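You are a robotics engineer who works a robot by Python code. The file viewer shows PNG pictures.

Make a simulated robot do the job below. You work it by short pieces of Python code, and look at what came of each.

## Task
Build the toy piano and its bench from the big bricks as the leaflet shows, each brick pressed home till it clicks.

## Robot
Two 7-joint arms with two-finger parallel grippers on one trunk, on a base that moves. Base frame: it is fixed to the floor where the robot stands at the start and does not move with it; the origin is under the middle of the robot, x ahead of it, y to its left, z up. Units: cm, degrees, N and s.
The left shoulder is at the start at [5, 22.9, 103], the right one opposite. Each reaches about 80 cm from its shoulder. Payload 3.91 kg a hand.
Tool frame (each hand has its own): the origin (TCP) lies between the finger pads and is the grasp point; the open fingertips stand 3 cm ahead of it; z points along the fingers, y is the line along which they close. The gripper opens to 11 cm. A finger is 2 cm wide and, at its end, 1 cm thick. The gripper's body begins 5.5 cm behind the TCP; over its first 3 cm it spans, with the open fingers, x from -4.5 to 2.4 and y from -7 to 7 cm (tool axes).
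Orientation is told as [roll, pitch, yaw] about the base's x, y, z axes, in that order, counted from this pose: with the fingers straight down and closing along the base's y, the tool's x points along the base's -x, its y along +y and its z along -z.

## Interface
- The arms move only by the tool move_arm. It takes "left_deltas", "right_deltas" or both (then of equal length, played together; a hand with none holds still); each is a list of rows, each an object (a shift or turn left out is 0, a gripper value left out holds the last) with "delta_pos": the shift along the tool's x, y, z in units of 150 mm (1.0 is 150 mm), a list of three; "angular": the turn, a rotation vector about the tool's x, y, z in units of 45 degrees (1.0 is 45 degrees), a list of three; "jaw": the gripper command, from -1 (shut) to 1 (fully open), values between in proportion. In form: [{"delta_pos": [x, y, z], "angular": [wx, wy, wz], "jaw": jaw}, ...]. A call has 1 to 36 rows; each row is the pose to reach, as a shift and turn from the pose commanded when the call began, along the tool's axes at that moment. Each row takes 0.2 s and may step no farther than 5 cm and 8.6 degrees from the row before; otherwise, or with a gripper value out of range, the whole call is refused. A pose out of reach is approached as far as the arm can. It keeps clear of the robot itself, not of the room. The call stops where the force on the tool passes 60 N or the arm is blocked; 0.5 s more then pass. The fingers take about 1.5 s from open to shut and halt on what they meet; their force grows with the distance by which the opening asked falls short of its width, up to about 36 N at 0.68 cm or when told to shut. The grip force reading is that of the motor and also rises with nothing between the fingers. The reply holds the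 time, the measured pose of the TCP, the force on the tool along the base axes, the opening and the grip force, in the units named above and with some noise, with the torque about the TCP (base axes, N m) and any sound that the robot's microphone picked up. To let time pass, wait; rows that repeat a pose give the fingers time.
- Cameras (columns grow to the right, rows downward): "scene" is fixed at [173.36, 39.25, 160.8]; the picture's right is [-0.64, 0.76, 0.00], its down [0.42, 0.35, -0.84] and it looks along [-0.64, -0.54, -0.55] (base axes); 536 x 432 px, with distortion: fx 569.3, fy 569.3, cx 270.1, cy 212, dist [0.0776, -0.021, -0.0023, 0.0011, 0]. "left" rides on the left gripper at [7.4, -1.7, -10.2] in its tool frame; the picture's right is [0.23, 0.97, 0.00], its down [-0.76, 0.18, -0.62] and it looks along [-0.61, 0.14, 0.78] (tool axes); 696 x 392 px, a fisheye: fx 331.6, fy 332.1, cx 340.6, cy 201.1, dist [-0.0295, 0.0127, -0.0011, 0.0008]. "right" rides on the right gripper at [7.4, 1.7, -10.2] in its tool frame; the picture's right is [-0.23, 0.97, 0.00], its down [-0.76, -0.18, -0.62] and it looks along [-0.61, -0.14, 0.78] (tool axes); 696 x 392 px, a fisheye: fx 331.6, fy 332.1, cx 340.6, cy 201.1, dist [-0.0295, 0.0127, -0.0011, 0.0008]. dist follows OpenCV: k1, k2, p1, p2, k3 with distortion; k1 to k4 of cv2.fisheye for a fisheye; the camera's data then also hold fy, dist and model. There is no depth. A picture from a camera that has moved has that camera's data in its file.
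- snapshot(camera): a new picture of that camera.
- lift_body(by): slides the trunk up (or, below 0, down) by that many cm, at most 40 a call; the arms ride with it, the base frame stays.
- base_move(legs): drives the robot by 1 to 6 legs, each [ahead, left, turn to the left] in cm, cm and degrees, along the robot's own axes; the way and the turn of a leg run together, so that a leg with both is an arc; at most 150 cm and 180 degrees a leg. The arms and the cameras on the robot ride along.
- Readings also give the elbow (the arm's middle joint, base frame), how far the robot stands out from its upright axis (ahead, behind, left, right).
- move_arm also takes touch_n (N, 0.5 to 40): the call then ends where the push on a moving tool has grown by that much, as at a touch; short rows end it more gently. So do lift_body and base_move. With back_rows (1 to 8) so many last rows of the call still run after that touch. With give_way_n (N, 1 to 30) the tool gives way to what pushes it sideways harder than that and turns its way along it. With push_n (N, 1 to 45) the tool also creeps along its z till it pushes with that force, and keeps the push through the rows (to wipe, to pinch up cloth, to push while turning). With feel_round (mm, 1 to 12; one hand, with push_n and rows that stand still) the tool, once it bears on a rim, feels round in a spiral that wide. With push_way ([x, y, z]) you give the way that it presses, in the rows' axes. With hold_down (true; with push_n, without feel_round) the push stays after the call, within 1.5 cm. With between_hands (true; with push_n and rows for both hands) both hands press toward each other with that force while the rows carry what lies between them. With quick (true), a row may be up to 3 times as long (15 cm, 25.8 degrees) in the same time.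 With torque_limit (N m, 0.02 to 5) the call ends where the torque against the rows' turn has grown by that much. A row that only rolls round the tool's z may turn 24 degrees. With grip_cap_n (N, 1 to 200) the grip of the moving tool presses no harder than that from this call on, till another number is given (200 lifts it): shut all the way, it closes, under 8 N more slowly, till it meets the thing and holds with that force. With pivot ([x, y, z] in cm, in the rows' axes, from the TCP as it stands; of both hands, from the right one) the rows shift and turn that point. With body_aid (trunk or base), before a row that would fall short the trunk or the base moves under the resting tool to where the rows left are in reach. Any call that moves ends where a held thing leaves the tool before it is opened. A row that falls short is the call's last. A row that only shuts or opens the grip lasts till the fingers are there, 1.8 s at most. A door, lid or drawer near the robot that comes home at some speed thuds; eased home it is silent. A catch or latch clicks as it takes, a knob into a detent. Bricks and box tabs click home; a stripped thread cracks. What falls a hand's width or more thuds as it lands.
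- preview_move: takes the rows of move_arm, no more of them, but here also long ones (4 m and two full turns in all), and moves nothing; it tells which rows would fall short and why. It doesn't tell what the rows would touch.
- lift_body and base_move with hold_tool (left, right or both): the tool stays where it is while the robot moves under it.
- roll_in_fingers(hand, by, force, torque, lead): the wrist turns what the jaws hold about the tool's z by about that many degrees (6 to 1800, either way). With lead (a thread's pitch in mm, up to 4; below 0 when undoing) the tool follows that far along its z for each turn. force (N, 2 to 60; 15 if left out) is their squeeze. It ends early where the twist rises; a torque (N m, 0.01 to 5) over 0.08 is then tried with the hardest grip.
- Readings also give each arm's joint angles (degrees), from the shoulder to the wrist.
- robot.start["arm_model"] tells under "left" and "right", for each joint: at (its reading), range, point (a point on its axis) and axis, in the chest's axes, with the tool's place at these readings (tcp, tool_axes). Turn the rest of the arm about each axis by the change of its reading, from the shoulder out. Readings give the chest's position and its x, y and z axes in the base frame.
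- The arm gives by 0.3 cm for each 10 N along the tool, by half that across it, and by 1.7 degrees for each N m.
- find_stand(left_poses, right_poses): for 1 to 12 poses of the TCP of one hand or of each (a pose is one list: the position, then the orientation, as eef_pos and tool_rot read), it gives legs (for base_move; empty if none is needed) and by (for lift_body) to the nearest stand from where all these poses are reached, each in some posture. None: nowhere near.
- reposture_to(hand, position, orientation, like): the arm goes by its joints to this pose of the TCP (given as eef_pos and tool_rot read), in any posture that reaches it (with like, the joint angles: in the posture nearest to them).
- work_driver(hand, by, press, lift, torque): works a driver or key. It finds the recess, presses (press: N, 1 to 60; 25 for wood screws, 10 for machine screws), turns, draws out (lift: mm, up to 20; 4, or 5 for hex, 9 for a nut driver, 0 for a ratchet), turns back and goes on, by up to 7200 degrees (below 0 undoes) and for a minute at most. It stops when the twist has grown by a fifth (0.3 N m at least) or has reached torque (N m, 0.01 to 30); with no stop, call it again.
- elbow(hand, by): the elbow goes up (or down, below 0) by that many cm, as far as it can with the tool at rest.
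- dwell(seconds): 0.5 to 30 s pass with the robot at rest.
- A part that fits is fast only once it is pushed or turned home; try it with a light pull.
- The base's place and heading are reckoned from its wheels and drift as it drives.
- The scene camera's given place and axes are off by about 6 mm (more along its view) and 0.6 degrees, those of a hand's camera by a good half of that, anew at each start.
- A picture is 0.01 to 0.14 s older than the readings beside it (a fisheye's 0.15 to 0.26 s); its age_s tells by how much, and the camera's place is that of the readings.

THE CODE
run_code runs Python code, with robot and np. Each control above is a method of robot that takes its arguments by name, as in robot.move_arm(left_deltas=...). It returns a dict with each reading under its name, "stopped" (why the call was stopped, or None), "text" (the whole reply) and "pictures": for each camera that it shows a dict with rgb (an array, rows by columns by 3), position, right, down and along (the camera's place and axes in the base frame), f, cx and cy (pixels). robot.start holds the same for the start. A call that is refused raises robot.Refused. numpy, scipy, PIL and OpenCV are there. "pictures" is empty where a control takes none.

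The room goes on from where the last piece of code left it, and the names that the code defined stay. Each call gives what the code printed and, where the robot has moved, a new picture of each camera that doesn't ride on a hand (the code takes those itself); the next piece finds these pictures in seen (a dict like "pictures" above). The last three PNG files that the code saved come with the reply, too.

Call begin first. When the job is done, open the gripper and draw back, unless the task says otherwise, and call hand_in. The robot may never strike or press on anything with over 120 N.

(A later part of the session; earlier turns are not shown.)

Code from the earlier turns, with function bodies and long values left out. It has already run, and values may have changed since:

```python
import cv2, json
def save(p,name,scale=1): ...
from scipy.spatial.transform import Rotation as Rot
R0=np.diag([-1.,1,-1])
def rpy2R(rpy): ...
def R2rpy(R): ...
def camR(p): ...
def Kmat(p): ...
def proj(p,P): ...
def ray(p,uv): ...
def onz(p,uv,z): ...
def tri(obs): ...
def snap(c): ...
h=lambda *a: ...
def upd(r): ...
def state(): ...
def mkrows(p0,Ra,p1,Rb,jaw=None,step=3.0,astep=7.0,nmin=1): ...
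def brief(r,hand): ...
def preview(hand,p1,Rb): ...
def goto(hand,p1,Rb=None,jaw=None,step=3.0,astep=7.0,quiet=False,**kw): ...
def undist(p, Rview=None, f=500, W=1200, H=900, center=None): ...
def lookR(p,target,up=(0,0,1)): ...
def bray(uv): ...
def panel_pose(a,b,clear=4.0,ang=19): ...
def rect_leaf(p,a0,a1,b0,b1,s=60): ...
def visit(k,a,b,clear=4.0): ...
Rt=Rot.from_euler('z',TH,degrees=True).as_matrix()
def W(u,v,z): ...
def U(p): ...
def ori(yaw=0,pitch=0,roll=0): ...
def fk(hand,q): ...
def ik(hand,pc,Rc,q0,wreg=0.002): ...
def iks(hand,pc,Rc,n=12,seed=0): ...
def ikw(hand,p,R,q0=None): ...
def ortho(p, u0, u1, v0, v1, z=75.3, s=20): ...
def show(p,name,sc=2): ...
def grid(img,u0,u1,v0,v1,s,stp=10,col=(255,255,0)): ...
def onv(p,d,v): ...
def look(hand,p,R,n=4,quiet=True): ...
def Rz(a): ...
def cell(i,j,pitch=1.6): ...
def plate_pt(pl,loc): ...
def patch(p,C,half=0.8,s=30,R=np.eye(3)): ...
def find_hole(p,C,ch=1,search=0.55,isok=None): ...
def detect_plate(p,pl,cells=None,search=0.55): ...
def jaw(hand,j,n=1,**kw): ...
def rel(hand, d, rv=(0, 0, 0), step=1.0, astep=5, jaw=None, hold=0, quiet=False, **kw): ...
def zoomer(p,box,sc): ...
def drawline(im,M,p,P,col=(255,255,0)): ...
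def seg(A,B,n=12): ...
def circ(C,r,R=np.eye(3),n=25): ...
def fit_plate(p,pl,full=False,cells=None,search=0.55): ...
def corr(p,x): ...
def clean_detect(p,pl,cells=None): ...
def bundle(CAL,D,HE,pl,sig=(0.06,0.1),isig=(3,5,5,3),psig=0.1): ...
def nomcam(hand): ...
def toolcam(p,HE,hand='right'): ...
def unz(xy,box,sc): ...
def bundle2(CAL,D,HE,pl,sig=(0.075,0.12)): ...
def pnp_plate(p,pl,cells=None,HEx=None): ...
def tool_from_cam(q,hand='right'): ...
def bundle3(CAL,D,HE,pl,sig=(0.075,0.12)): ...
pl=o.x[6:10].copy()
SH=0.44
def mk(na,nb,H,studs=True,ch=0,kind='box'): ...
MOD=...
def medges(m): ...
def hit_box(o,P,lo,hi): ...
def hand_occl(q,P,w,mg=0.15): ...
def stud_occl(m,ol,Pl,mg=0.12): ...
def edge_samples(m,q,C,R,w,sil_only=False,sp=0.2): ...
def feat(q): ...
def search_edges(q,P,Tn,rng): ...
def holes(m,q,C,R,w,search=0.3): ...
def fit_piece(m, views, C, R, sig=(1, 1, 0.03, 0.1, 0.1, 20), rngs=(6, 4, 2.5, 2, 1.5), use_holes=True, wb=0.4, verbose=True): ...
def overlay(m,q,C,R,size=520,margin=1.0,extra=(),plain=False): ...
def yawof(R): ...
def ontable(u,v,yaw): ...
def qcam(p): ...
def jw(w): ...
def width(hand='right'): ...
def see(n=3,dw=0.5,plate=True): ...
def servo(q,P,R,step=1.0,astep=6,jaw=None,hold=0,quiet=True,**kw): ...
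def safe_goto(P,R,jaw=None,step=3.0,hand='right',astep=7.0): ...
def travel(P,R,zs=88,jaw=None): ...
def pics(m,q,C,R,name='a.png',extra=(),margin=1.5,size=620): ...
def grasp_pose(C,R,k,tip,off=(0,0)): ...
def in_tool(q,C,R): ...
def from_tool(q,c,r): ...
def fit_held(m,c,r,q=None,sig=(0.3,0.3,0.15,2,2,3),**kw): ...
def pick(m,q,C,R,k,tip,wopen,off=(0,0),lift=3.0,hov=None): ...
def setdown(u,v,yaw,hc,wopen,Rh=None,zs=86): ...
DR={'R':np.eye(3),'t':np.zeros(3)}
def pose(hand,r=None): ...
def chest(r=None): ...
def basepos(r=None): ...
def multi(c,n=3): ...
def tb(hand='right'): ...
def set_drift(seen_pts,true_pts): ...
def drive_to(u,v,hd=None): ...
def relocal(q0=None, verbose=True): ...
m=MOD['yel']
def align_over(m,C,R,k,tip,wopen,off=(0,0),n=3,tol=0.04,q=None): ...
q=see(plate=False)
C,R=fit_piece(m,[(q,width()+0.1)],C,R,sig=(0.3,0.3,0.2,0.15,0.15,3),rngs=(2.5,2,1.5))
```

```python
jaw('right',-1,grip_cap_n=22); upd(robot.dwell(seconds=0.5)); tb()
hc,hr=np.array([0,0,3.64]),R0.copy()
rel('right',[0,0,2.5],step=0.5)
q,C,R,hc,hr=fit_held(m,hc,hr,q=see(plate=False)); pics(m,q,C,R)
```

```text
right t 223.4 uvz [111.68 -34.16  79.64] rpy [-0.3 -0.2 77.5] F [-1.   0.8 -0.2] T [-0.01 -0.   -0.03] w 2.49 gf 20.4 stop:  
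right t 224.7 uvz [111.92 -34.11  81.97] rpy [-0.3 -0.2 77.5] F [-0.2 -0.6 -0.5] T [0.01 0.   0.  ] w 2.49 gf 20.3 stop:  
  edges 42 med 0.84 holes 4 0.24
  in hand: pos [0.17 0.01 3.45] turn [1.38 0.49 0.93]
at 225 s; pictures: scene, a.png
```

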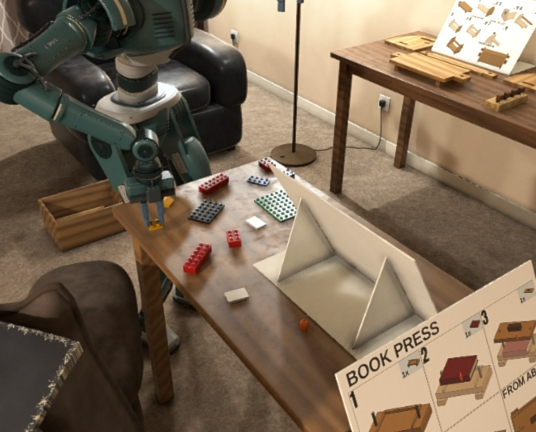

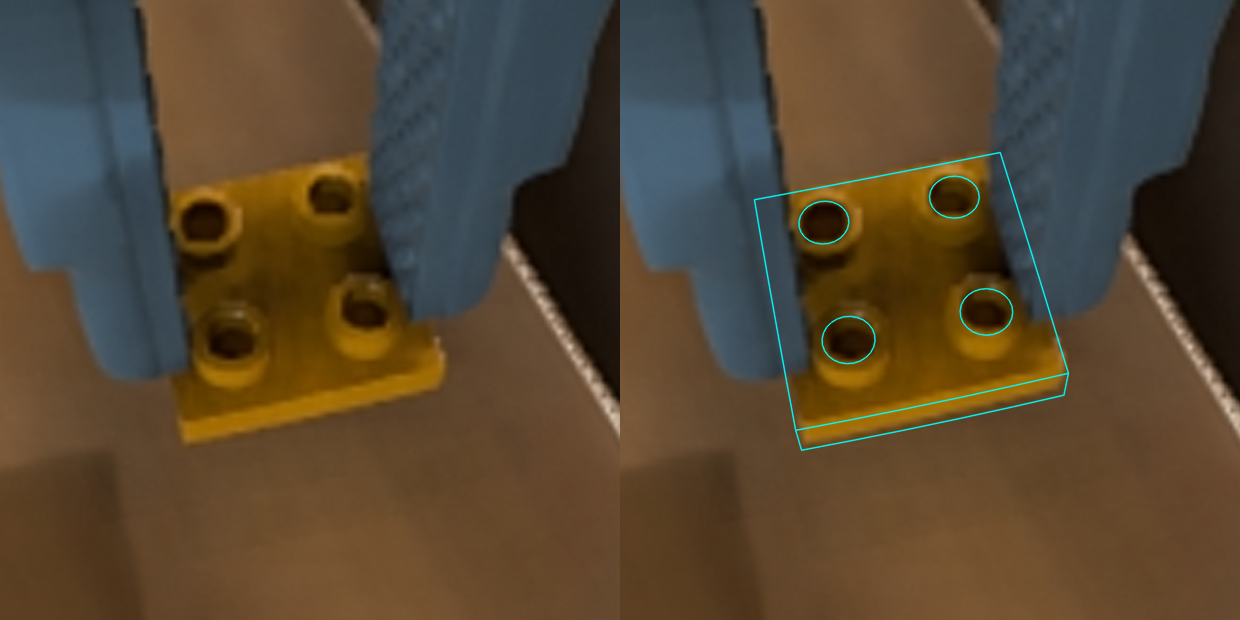

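```python
q,C,R,hc,hr=fit_held(m,np.array([0,0,3.65]),R0.copy(),q=q,sig=(0.3,0.1,0.02,0.3,0.3,1),use_holes=False,wb=1); pics(m,q,C,R,'b.png',margin=0.5)
Rpl=lambda: Rt@Rz(pl[3])
def target(i,j,h):   # centre cell, height of the piece's bottom over the green plate's face
    return plate_pt(pl,cell(i,j)+[0,0,h-SH])[0]
def hand_for(Ct,Rp,hc,hr):
    Rh=Rp@hr.T; return Ct-Rh@hc,Rh
Ct=target(3.5,7.5,0); Rp=Rpl()@Rz(0)
P,Rh=hand_for(Ct+[0,0,1.5],Rp,hc,hr); print(U(P),R2rpy(Rt.T@Rh))
travel(P,Rh,zs=86); print(state()['right_joint angles'])
q=see(); T,Rt_=tool_from_cam(q); print(U(T),U(pose('right')[0]))
q,C,R,hc2,hr2=fit_held(m,hc,hr,q=q,sig=(0.3,0.1,0.02,0.3,0.3,1),use_holes=False,wb=1); pics(m,q,C,R,extra=[(m,Ct,Rp,(255,0,255))],margin=2.5); show(q,'c.png')
```

```text
edges 40 med 0.20 holes 0 0.00
  in hand: pos [-0.01  0.01  3.66] turn [-0.    0.14 -0.33]
[ 79.6  -25.67  81.79] [-0.   -0.14 -2.04]
[62.7, 22.5, -84.6, 72.2, -113.0, 77.8, -13.2]
[ 79.61 -25.74  82.02] [ 79.55 -25.77  81.93]
  edges 43 med 0.15 holes 0 0.00
  in hand: pos [-0.    0.    3.66] turn [-0.01  0.14 -0.09]
at 231 s; pictures: scene, b.png, a.png, c.png
```

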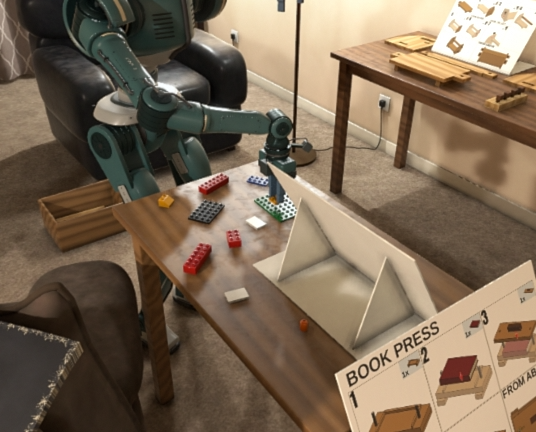

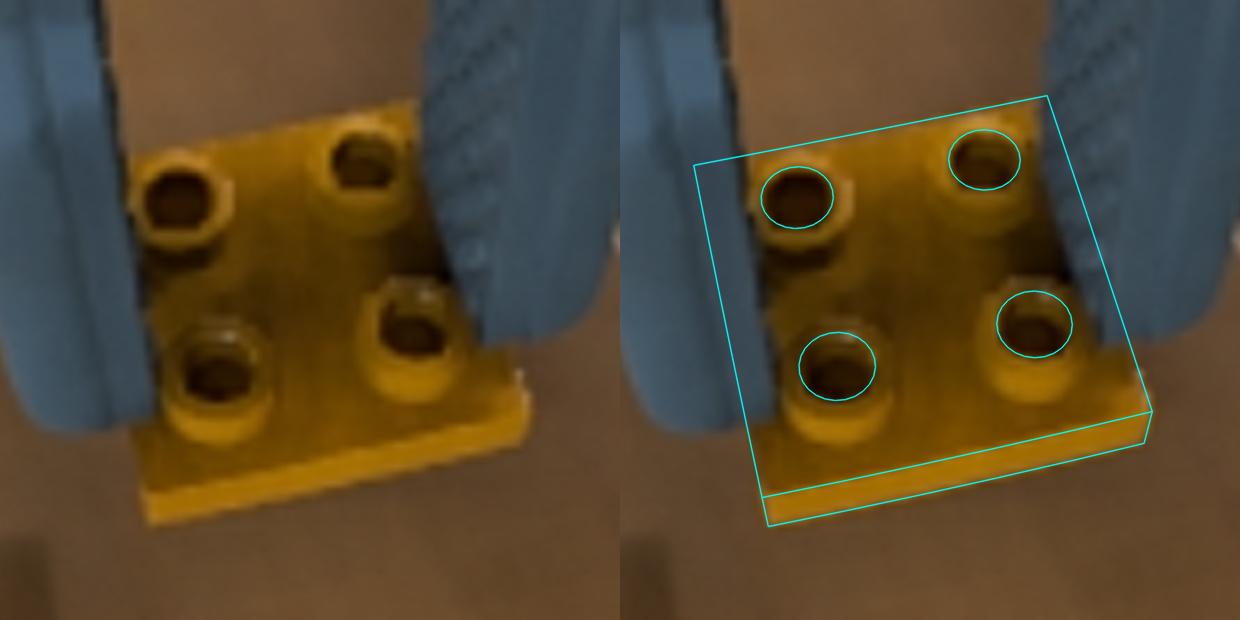

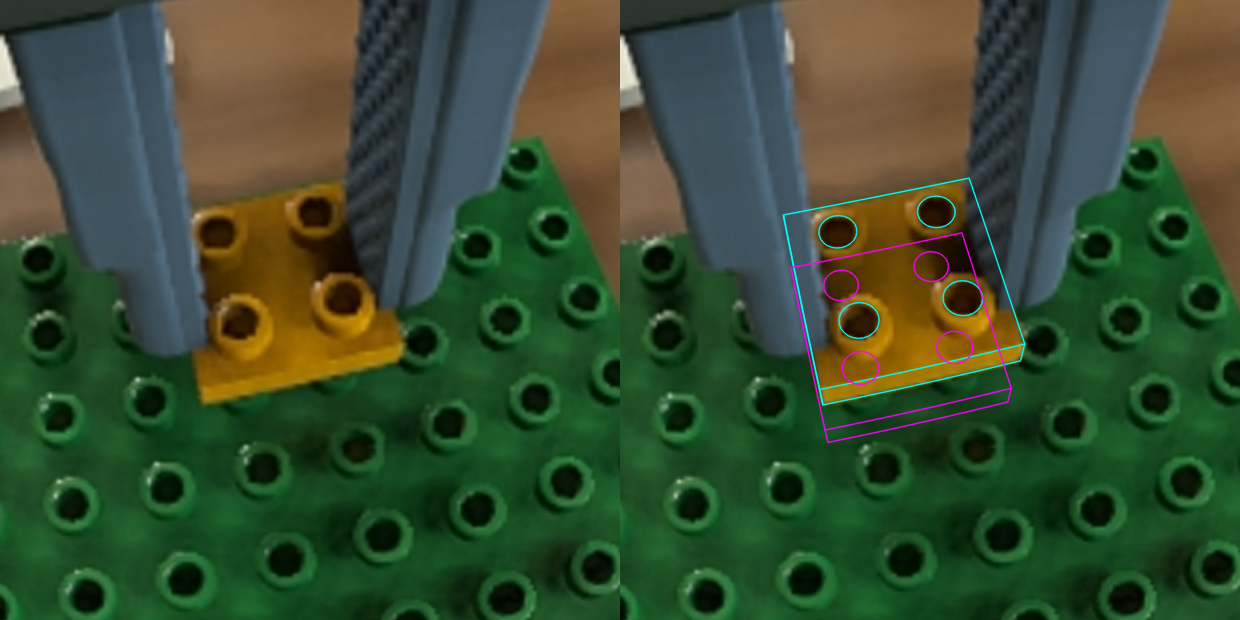

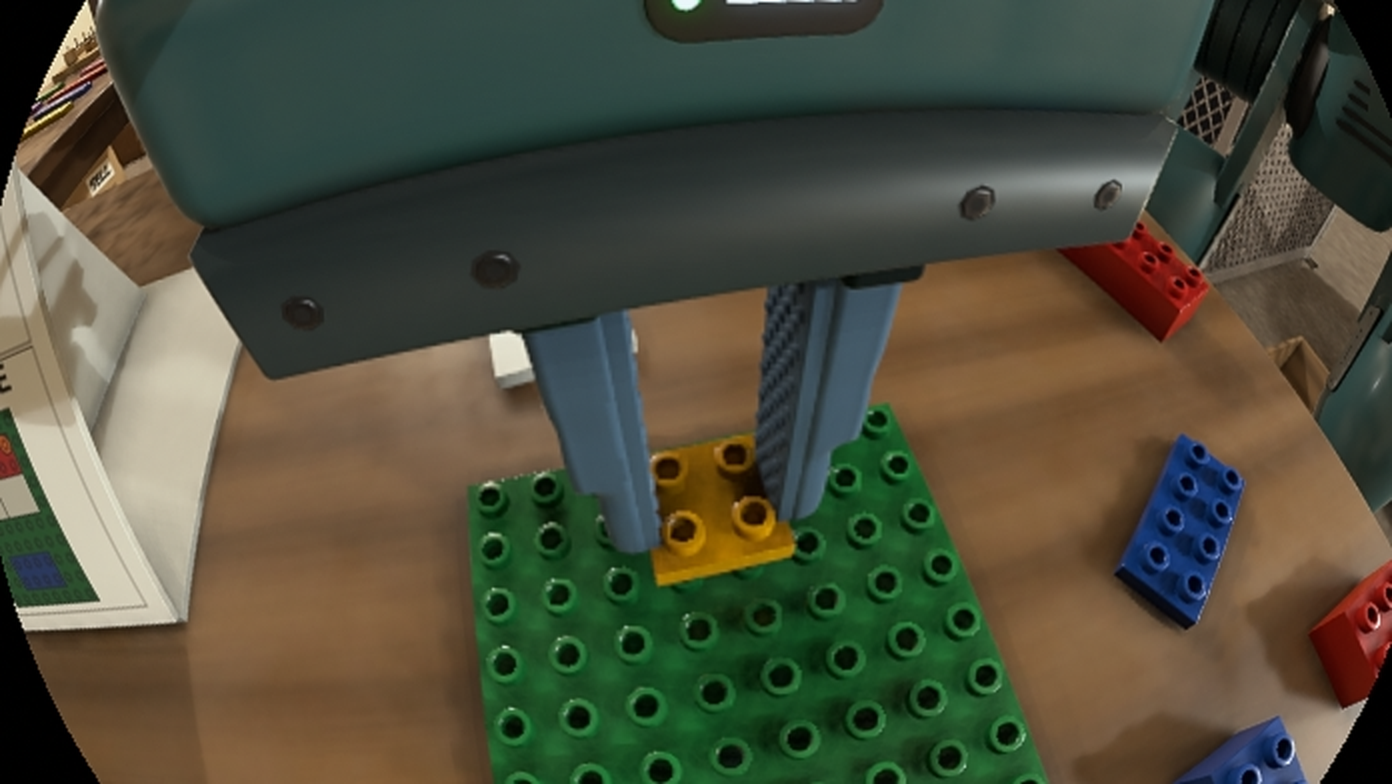

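```python
def offs(q,Ct,Rp,hc,hr):
    C,R=from_tool(q,hc,hr); e=Rpl().T@(C-Ct); er=Rpl().T@Rot.from_matrix(R@Rp.T).as_rotvec(degrees=True); return e,er
def align_place(Ct,Rp,hc,hr,h=0.68,n=5,tol=0.03,atol=0.3):
    for it in range(n+1):
        q=see(dw=0.6); e,er=offs(q,Ct,Rp,hc,hr); print('  piece vs seat',e,er)
        if it==n or (np.abs(e[:2]).max()<tol and abs(e[2]-h)<0.12 and np.abs(er).max()<atol): break
        P,Rh=hand_for(Ct+[0,0,h],Rp,hc,hr); servo(q,P,Rh,step=0.5,hold=1)
    return q
def status(Ct,Rp,hc,hr):
    q=see(dw=0.6); e,er=offs(q,Ct,Rp,hc,hr); r=state(); print('  piece vs seat',e,er,'F',U(DR['R']@r['right_contact_force']).round(1),'T',U(DR['R']@r['right_torque'])); return q
hc,hr=hc2,hr2
q=align_place(Ct,Rp,hc,hr)
r=rel('right',[0,0,-0.8],step=0.05,touch_n=3); q=status(Ct,Rp,hc,hr)
C,R=from_tool(q,hc,hr); pics(m,q,C,R,extra=[(m,Ct,Rp,(255,0,255))],margin=1.5)
```

```text
piece vs seat [ 0.03 -0.06  1.72] [0.21 0.04 0.04]
  piece vs seat [-0.07  0.05  0.7 ] [0.22 0.01 0.04]
  piece vs seat [-0.03  0.1   0.69] [-0.54 -0.13  0.05]
  piece vs seat [ 0.01 -0.03  0.59] [0.19 0.04 0.05]
right t 237.9 uvz [ 79.57 -25.76  80.71] rpy [ 0.3 -0.3 -2. ] F [-0.4 -0.4 -0.1] T [-0.01  0.03  0.01] w 2.49 gf 20.2 stop: stopped in row 10 (right hand): the force on the tool changed by as much as was asked; the commanded pose now  
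  piece vs seat [ 0.03 -0.    0.33] [ 0.18 -0.02  0.01] F [ 0.  -0.1 -0.6] T [-0.01 -0.    0.01]
at 238 s; pictures: scene, a.png
```

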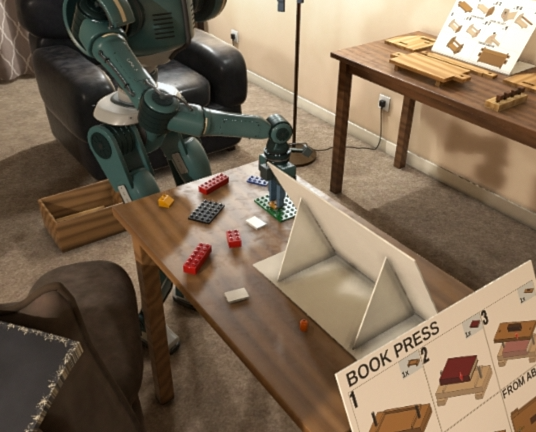

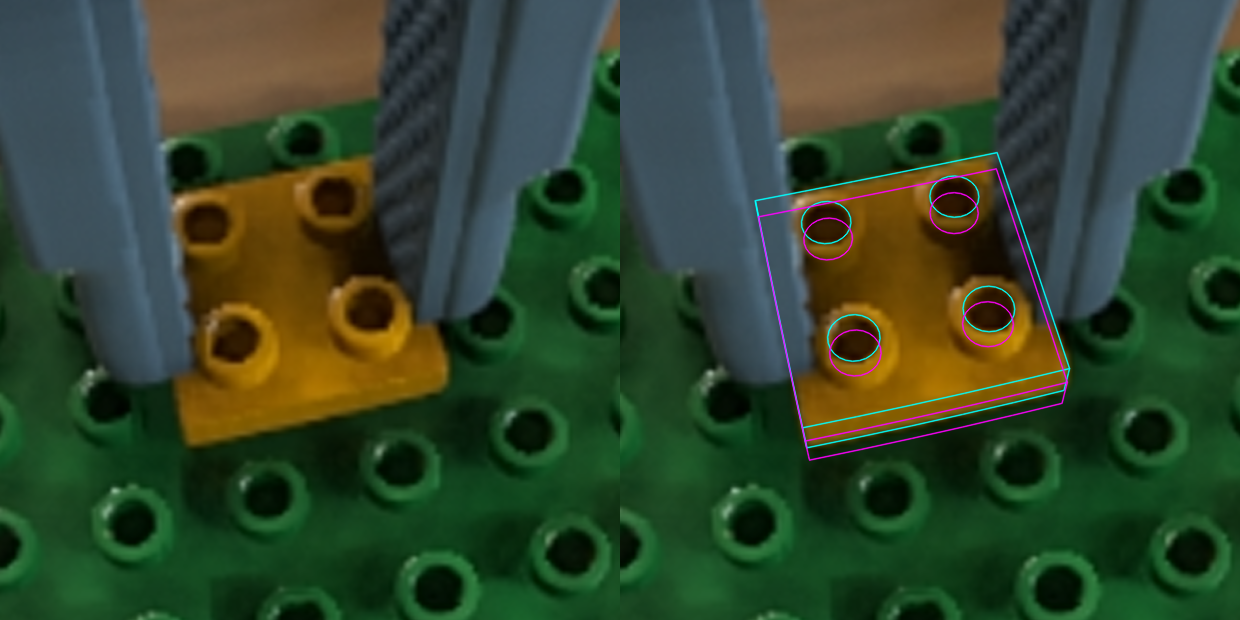

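```python
def sounds(r): return [l for l in r['text'].split('\n') if any(k in l.lower() for k in('sound','click','heard','thud','micro'))]
def press(Ct,Rp,hc,hr,dz=0.15,n=10,fmax=35):
    for i in range(n):
        r=rel('right',[0,0,-dz],step=0.05,hold=2,quiet=True); s=sounds(r)
        if s or r['stopped']: print(s,r['stopped'])
        upd(robot.dwell(seconds=0.5)); s2=sounds(state())
        if s2: print(s2)
        q=qcam(multi('right',2)); e,er=offs(q,Ct,Rp,hc,hr); r=state(); F=U(DR['R']@r['right_contact_force'])
        print('  piece vs seat',e,er,'F',F.round(1),'T',U(DR['R']@r['right_torque']),'w',width())
        if s or s2 or F[2]>fmax: break
    return q
q=press(Ct,Rp,hc,hr,n=8,fmax=25)
C,R=from_tool(q,hc,hr); pics(m,q,C,R,extra=[(m,Ct,Rp,(255,0,255))],margin=1.5)
```

```text
piece vs seat [ 0.03 -0.    0.33] [ 0.2  -0.01 -0.02] F [ 1.1 -0.3  3.6] T [-0.04 -0.02  0.04] w 2.49
  piece vs seat [0.03 0.   0.32] [ 0.17 -0.04 -0.02] F [ 1.5 -0.9  5.3] T [-0.   -0.03 -0.02] w 2.49
  piece vs seat [0.03 0.   0.31] [ 0.17 -0.09 -0.02] F [ 1.1 -1.4  7.5] T [-0.06 -0.07  0.  ] w 2.49
  piece vs seat [0.03 0.   0.28] [ 0.32  0.08 -0.03] F [ 2.3 -1.5 11.7] T [-0.03 -0.09  0.03] w 2.49
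  piece vs seat [0.03 0.   0.07] [0.19 0.12 0.02] F [ 1.2 -1.3  9.5] T [-0.05 -0.05 -0.02] w 2.49
  piece vs seat [0.03 0.   0.05] [ 0.33  0.05 -0.03] F [ 2.2 -0.9 12.1] T [-0.05 -0.05  0.  ] w 2.49
['heard: click'] None
  piece vs seat [0.03 0.01 0.  ] [0.34 0.08 0.01] F [ 4.1 -1.5 14.5] T [-0.11 -0.07  0.01] w 2.49
at 250 s; pictures: scene, a.png
```

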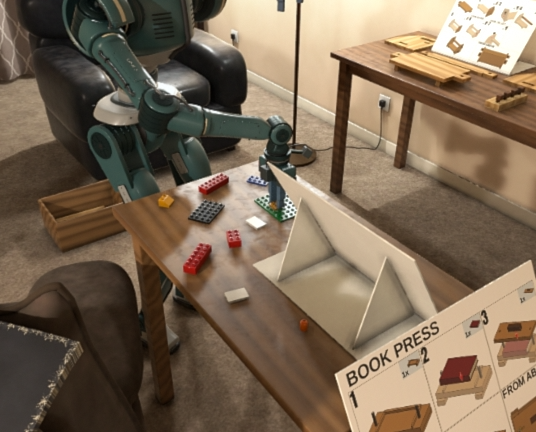

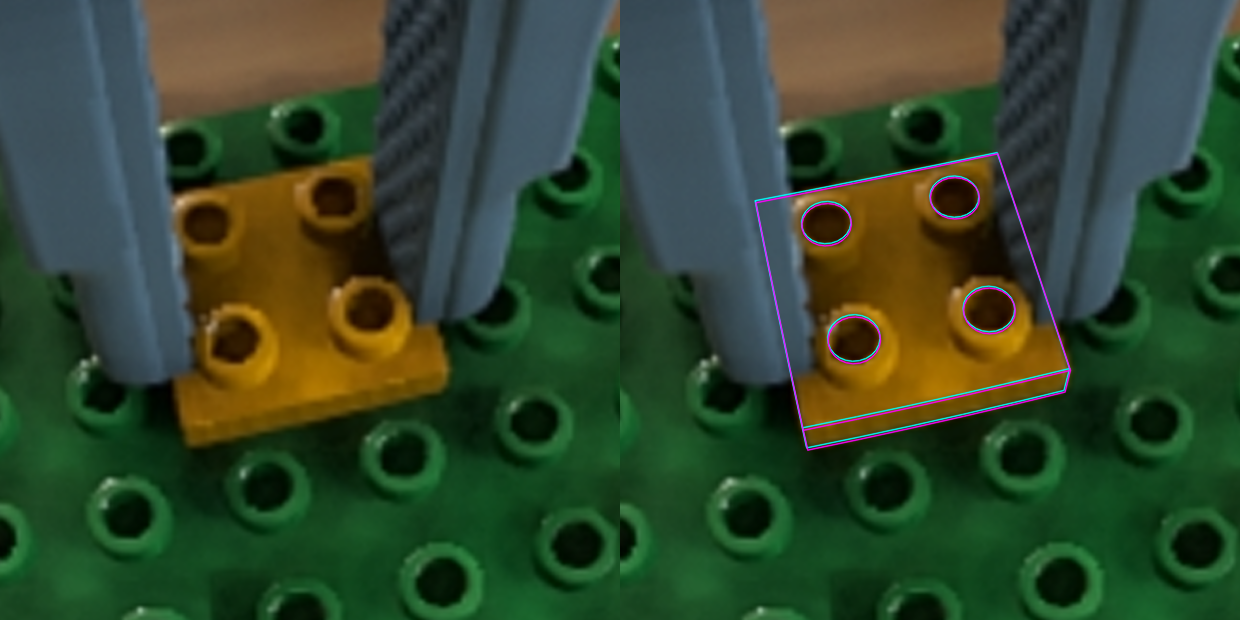

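```python
def release(wopen,up=4.0):
    for i in range(4):
        F=(DR['R']@state()['right_contact_force'])[2]
        if F<4.5: break
        rel('right',[0,0,min(0.8,(F-2.5)*0.036)],step=0.1,hold=2,quiet=True); upd(robot.dwell(seconds=0.5))
    tb()
    jaw('right',jw(wopen),grip_cap_n=200); upd(robot.dwell(seconds=0.5)); rel('right',[0,0,up],step=0.6)
def check(m,Ct,Rp,q=None,name='a.png',holes_=False,margin=1.5):
    q=q or see(); C,R=fit_piece(m,[(q,width()+0.1)],Ct,Rp,sig=(0.3,0.3,0.3,2,2,3),rngs=(3,2,1.5),use_holes=holes_)
    print('  placed vs seat',Rpl().T@(C-Ct),Rpl().T@Rot.from_matrix(R@Rp.T).as_rotvec(degrees=True)); pics(m,q,Ct,Rp,name,margin=margin); return q
release(3.6); q=check(m,Ct,Rp)
BUILT=[(m,Ct,Rp)]
m=MOD['r23']
travel(W(96,-22,85),ori(65),zs=86,jaw=jw(8)); q=see(plate=False)
C,R=fit_piece(m,[(q,width()+.2)],*ontable(97.2,-19.3,65)); print(U(C),yawof(R)); pics(m,q,C,R,'b.png'); show(q,'c.png')
```

```text
right t 253.0 uvz [ 79.57 -25.72  80.25] rpy [ 0.3 -0.2 -2. ] F [-0.6  1.   3.6] T [-0.03  0.    0.  ] w 2.49 gf 20.6 stop:  
right t 255.9 uvz [ 79.5  -25.73  84.08] rpy [ 0.4 -0.3 -2.5] F [ 0.5 -0.4  0.5] T [ 0.   -0.01  0.01] w 3.6 gf 0.1 stop:  
  edges 85 med 0.14 holes 0 0.00
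  placed vs seat [-0.01  0.01  0.09] [-0.25  0.4  -0.07]
  edges 94 med 0.20 holes 0 0.00
[ 96.96 -19.08  76.02] 65.04290524564904
at 260 s; pictures: scene, a.png, b.png, c.png
```

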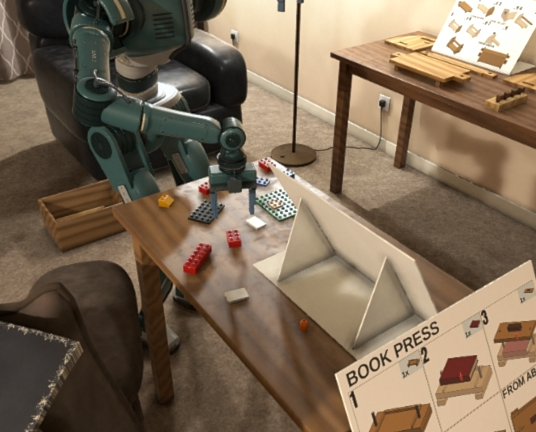

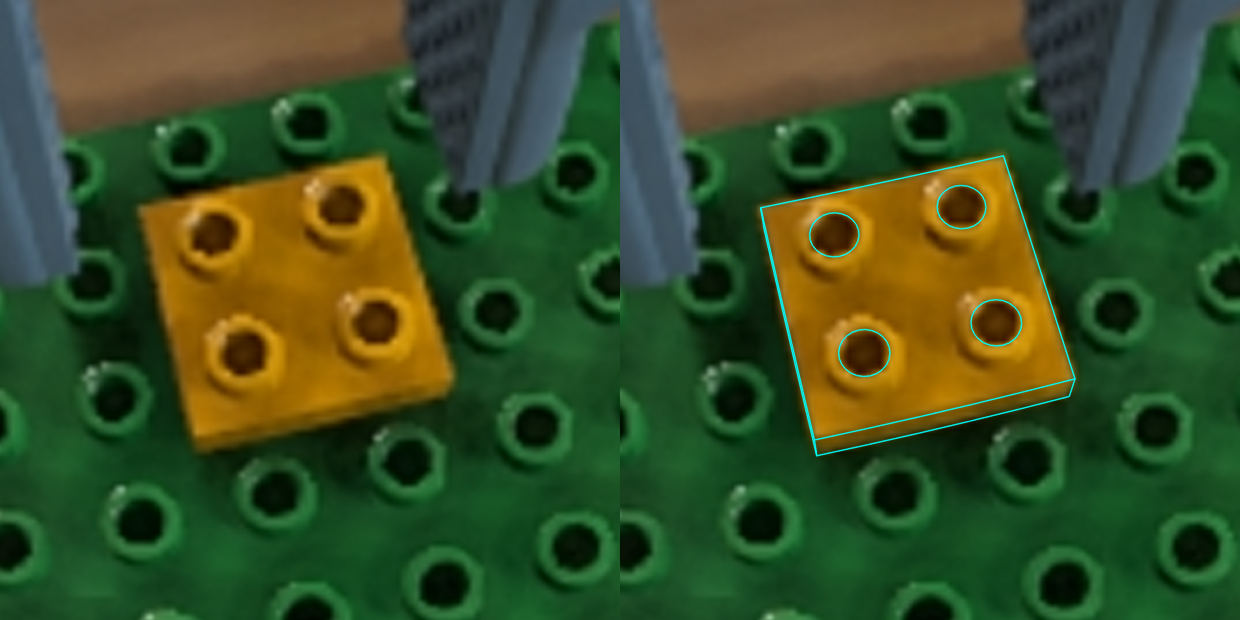

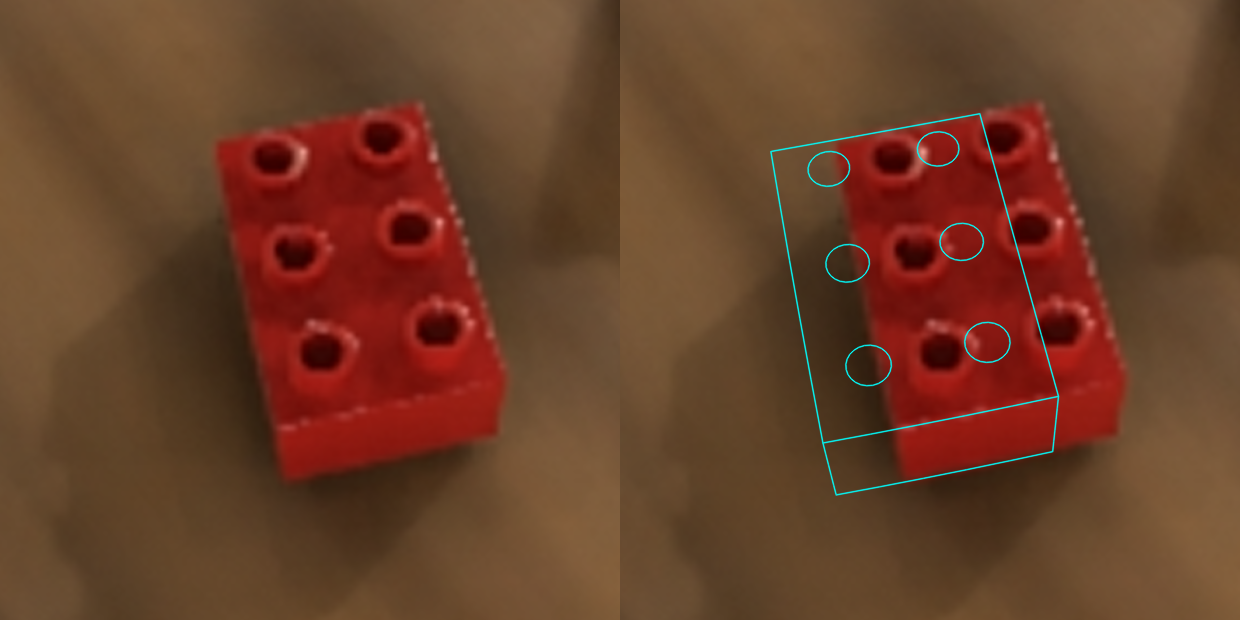

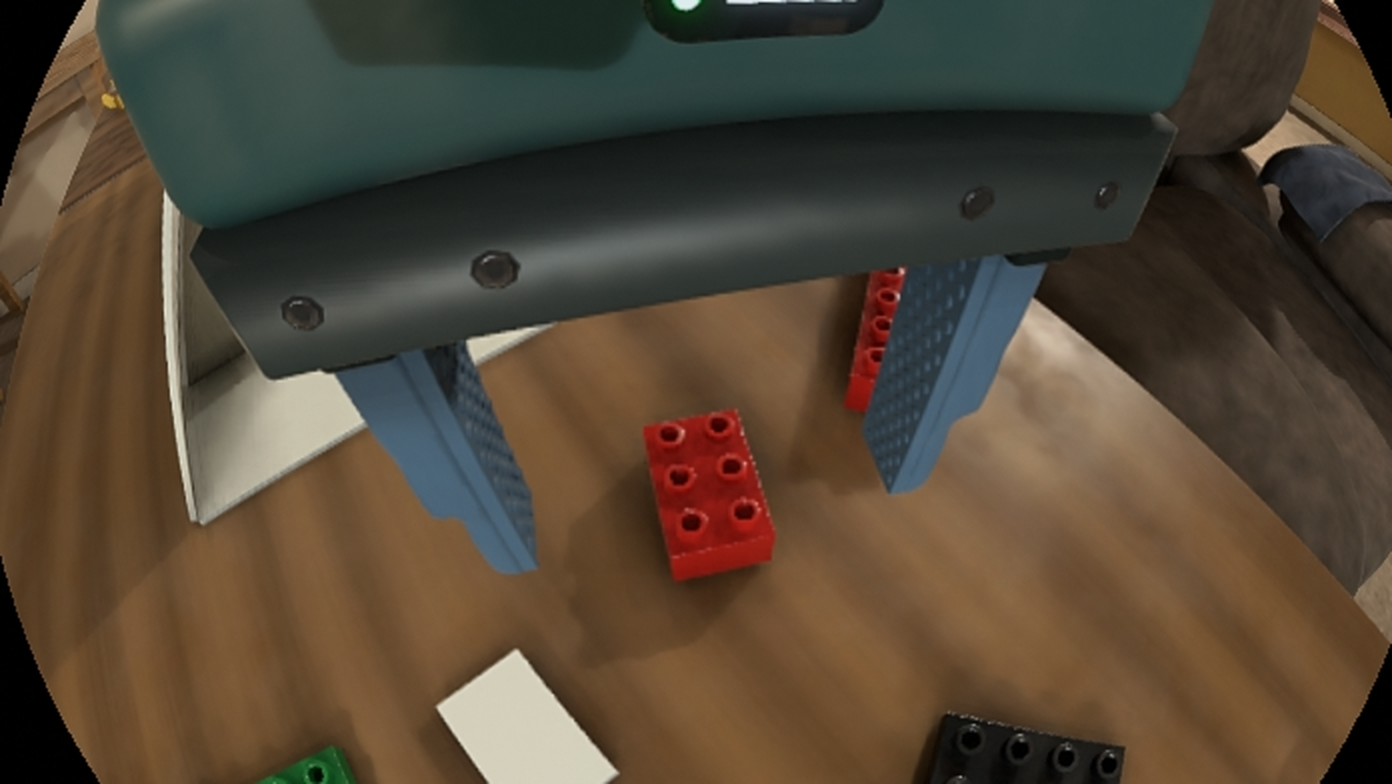

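```python
def coarse(m,q,C,R,w,rng=1.6,arng=12):
    F=cv2.GaussianBlur(feat(q),(0,0),1.0); best=(-1,)
    for a in np.arange(-arng,arng+0.1,4):
        Ra=Rz(a)@R; pts,tan,ty=edge_samples(m,q,C,Ra,w,sil_only=True,sp=0.4); P0=pts@Ra.T+C
        uv=proj(q,P0); t=proj(q,P0+tan@Ra.T*0.05)-uv; t/=np.linalg.norm(t,axis=1)[:,None]; n=np.c_[-t[:,1],t[:,0]]
        g=np.arange(-rng,rng+0.01,0.13); D=np.array([[x,y,0] for x in g for y in g])
        uv=proj(q,(P0[None]+D[:,None]).reshape(-1,3)).reshape(len(D),-1,2)
        A=(uv+2*n).astype(np.float32);B=(uv-2*n).astype(np.float32)
        s=np.minimum(np.linalg.norm(cv2.remap(F,A[...,0],A[...,1],cv2.INTER_LINEAR)-cv2.remap(F,B[...,0],B[...,1],cv2.INTER_LINEAR),axis=2),20).mean(1)
        if s.max()>best[0]: best=(s.max(),C+D[s.argmax()],Ra)
    return best[1],best[2]
def locate(m,q,C,R,**kw):
    C,R=coarse(m,q,C,R,width()+.2,**kw); C,R=fit_piece(m,[(q,width()+.2)],C,R,sig=(1,1,0.08,0.1,0.1,20),rngs=(3,2.5,2,1.5,1.5)); print('located',U(C),round(yawof(R),1)); return C,R
C,R=locate(m,q,C,R); pics(m,q,C,R,'b.png')
P,Rh=grasp_pose(C,R,-90,4.5); safe_goto(P,Rh,jaw=jw(6.6))
q,C,R=align_over(m,C,R,-90,2.9,6.6,tol=0.1); pics(m,q,C,R); show(q,'c.png')
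```

```text
edges 124 med 0.32 holes 6 0.20
located [ 97.82 -19.49  75.98] 65.5
  edges 102 med 0.19 holes 6 0.09
  off by [-0.32  0.07 -1.67] [ 0.08 -0.36  0.25]
  edges 100 med 0.16 holes 6 0.11
  off by [ 0.04  0.07 -0.08] [-0.41  0.02  0.18]
  edges 100 med 0.11 holes 6 0.17
  off by [0.03 0.04 0.02] [ 0.26 -0.01 -0.23]
at 267 s; pictures: scene, b.png, a.png, c.png
```

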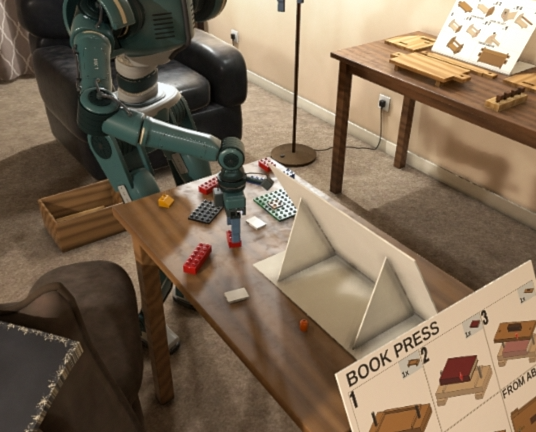

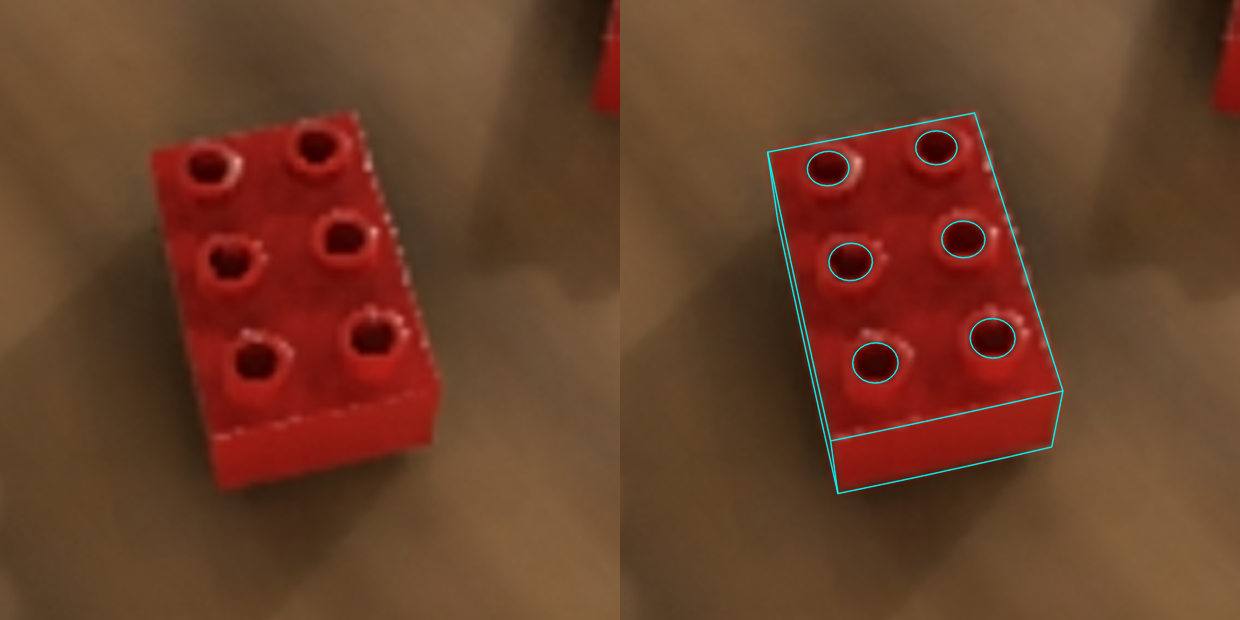

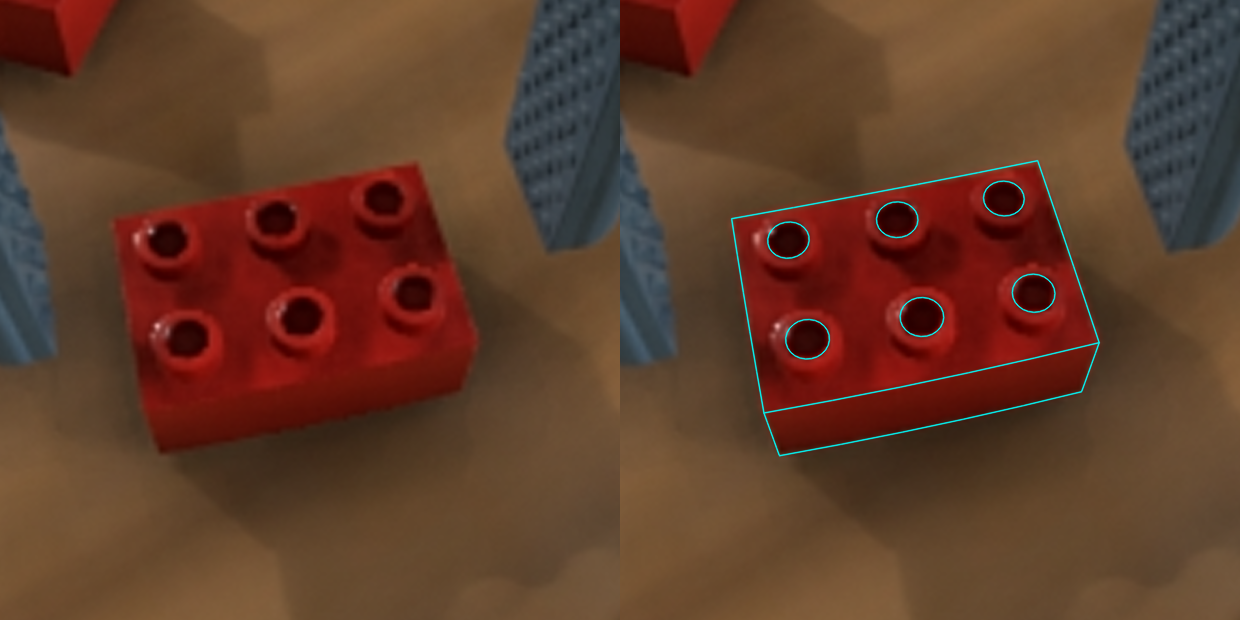

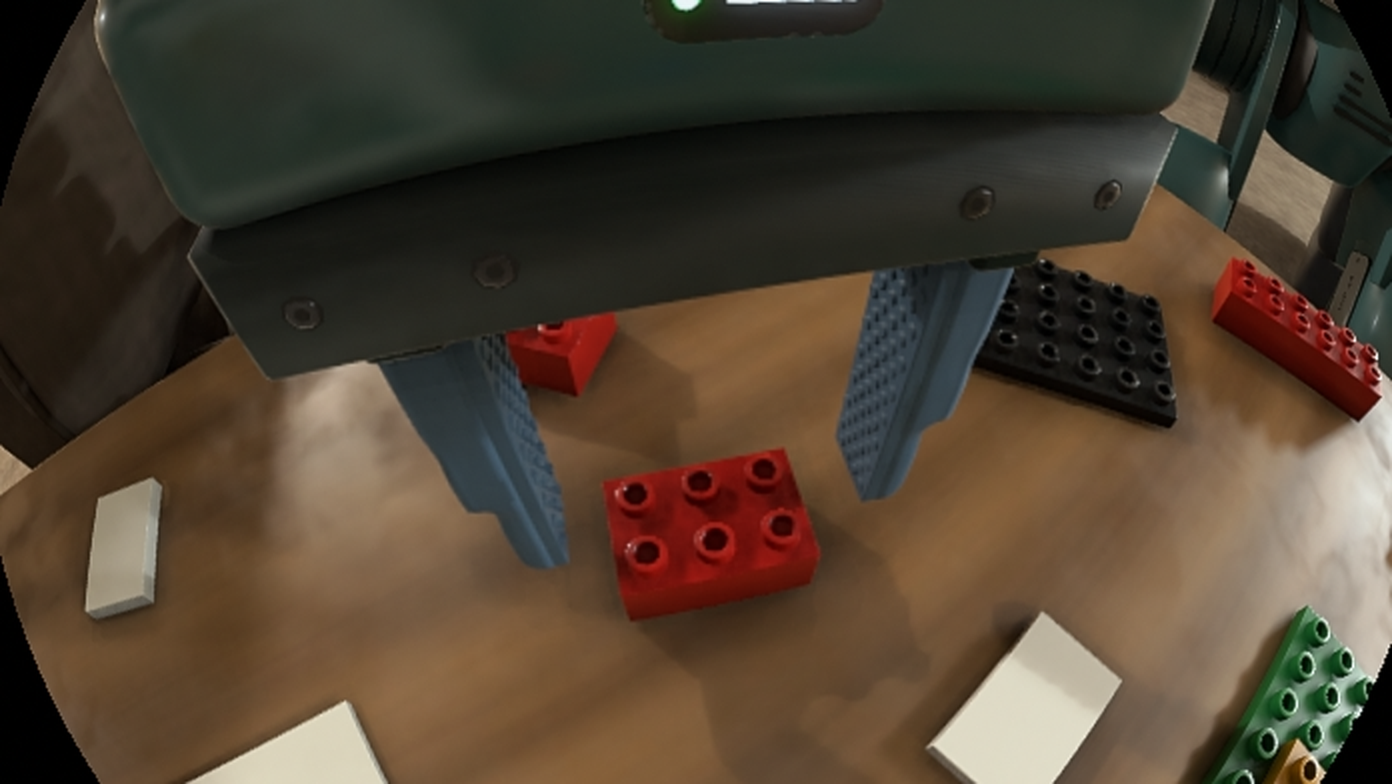

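```python
def grip(m,q,C,R,k,tip,off=(0,0),lift=3.0,cap=200):
    P,Rh=grasp_pose(C,R,k,tip,off)
    r=servo(q,P,Rh,step=0.4,touch_n=5)
    if r['stopped']: raise RuntimeError('touched')
    for it in range(3):
        q=see(plate=False); C,R=fit_piece(m,[(q,width()+0.1)],C,R,sig=(0.3,0.3,0.12,0.15,0.15,3),rngs=(3,2,1.5))
        P,Rh=grasp_pose(C,R,k,tip,off); T,Rt_=tool_from_cam(q); print('  at grip, off by',U(P-T),Rot.from_matrix(Rh@Rt_.T).as_rotvec(degrees=True))
        if np.abs(P-T).max()<0.08 or it==2: break
        servo(q,P,Rh,step=0.3,hold=1)
    c,r_=in_tool(q,C,R); c[1]=(Rh.T@(C-P))[1]; r_=Rh.T@R
    jaw('right',-1,grip_cap_n=cap); upd(robot.dwell(seconds=0.5)); tb()
    rel('right',[0,0,lift],step=0.75,quiet=True)
    return fit_held(m,c,r_,q=see(plate=False),sig=(0.2,0.1,0.06,0.5,1,1),use_holes=False,wb=1)
def carry(m,Ct,Rp,hc,hr,h=2.6,zs=87):
    P,Rh=hand_for(Ct+[0,0,h],Rp,hc,hr); print('hand to',U(P),R2rpy(Rt.T@Rh)); travel(P,Rh,zs=zs); print(state()['right_joint angles'])
    return fit_held(m,hc,hr,q=see(),sig=(0.2,0.1,0.04,0.5,0.7,1),use_holes=False,wb=1)
q,C,R,hc,hr=grip(m,q,C,R,-90,0.8)
Ct=target(1.5,7,0); Rp=Rpl()@Rz(180)
q,C,R,hc,hr=carry(m,Ct,Rp,hc,hr,h=2.0)
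pics(m,q,C,R,extra=[(m,Ct,Rp,(255,0,255))],margin=2); show(q,'c.png'); print(pnp_plate(multi('right'),pl)[1:])
```

```text
edges 97 med 0.20 holes 6 0.13
  at grip, off by [-0.05 -0.11  0.  ] [ 0.32 -0.06  0.29]
  edges 98 med 0.27 holes 6 0.12
  at grip, off by [-0.03  0.08  0.08] [-0.31 -0.13 -0.39]
  edges 98 med 0.21 holes 6 0.11
  at grip, off by [-0.01  0.05 -0.05] [0.07 0.24 0.23]
right t 272.8 uvz [ 97.64 -19.42  79.9 ] rpy [  0.3  -0.5 -24.5] F [-0.   0.2  0.8] T [-0.    0.02  0.  ] w 4.66 gf 36.0 stop:  
  edges 98 med 0.15 holes 0 0.00
  in hand: pos [-0.   -0.01  3.88] turn [0.1  0.13 0.18]
hand to [ 78.9  -22.45  82.52] [ 0.1  -0.13 88.47]
[67.9, 19.8, -90.0, 62.9, -105.7, 73.7, -109.4]
  edges 98 med 0.22 holes 0 0.00
  in hand: pos [ 0.02 -0.    3.88] turn [0.13 0.7  0.19]
(30, np.float64(0.1654307062366423))
at 281 s; pictures: scene, a.png, c.png
```

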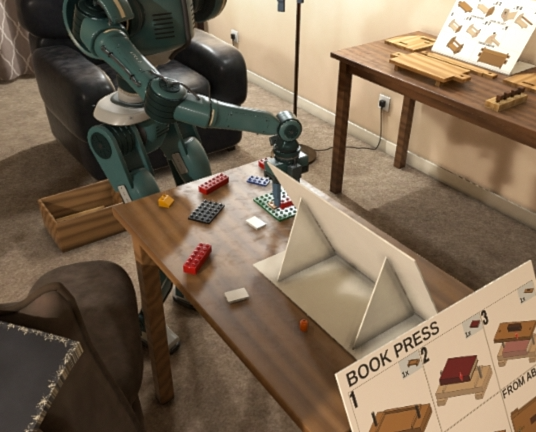

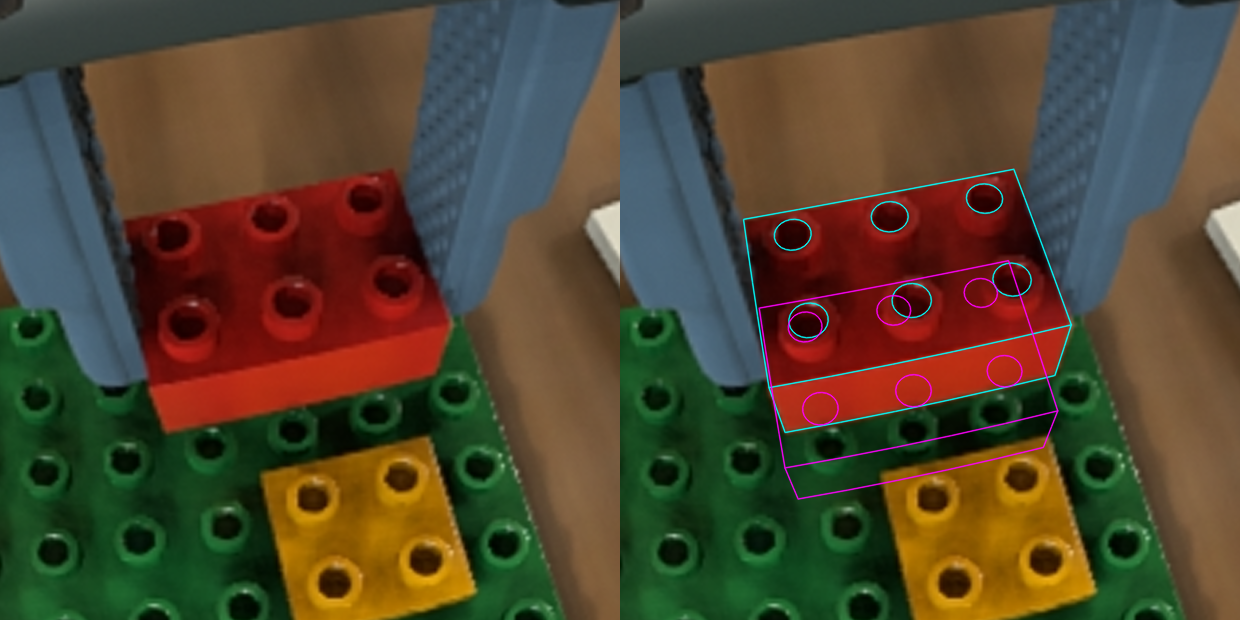

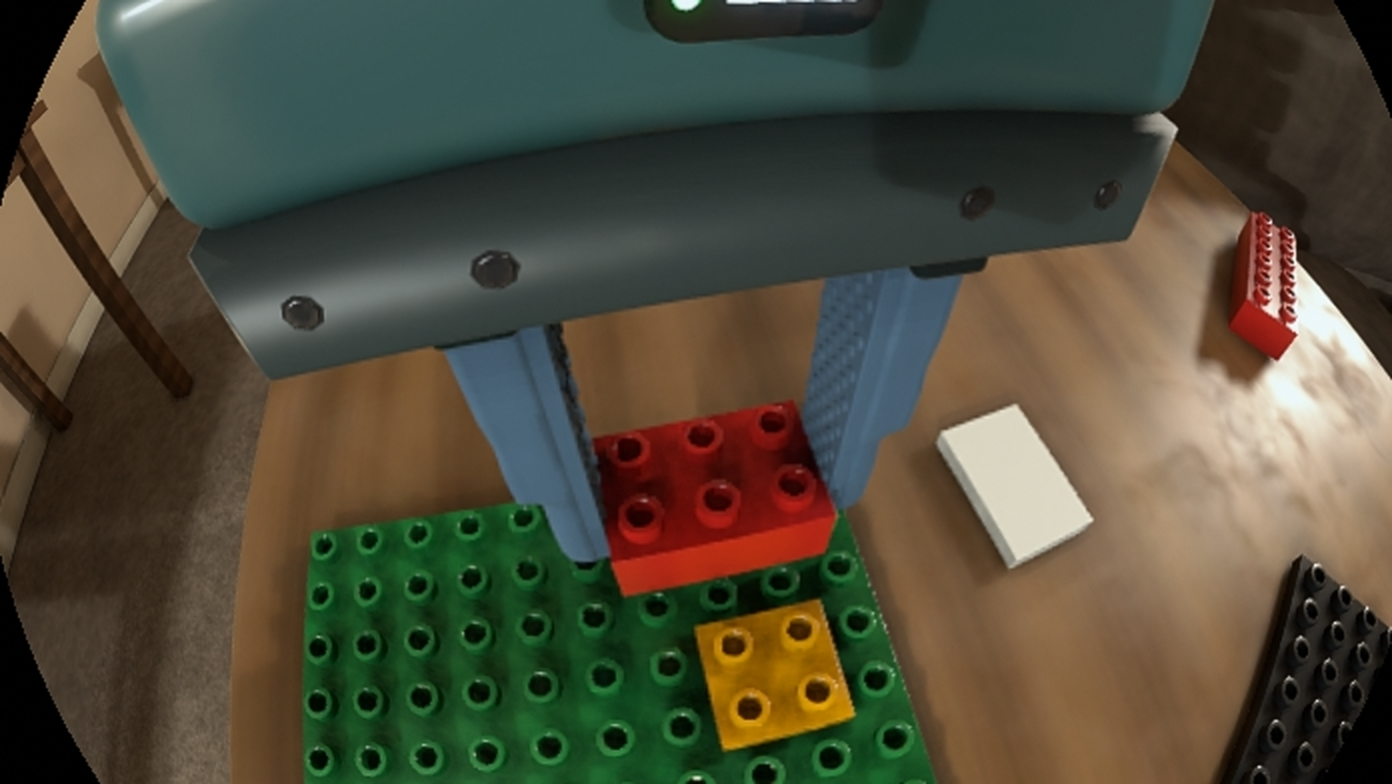

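```python
hr=Rot.from_rotvec([0,-0.5,0],degrees=True).as_matrix()@hr; hc[0]=0.01
q=align_place(Ct+Rpl()@[0,0.06,0],Rp,hc,hr,h=0.9,tol=0.04,atol=0.45)
r=rel('right',[0,0,-0.9],step=0.05,touch_n=3); q=status(Ct,Rp,hc,hr)
C,R=from_tool(q,hc,hr); pics(m,q,C,R,extra=[(m,Ct,Rp,(255,0,255))],margin=1.5)
```

```text
piece vs seat [0.11 0.56 2.06] [ 0.11 -0.05  0.26]
  piece vs seat [-0.07 -0.07  0.91] [ 0.06 -0.1  -0.26]
  piece vs seat [-0.03 -0.07  0.92] [-0.12  0.06  0.07]
  piece vs seat [0.02 0.01 0.92] [-0.11  0.09  0.09]
right t 289.5 uvz [ 78.9  -22.81  80.81] rpy [ 0.5 -0.1 88.2] F [-0.5  0.2  0.6] T [ 0.    0.03 -0.04] w 4.66 gf 36.1 stop: stopped in row 17 (right hand): the force on the tool changed by as much as was asked; the commanded pose now  
  piece vs seat [0.02 0.08 0.27] [-0.12  0.08 -0.3 ] F [ 0.  -0.5  0.3] T [0.02 0.01 0.06]
at 290 s; pictures: scene, a.png
```

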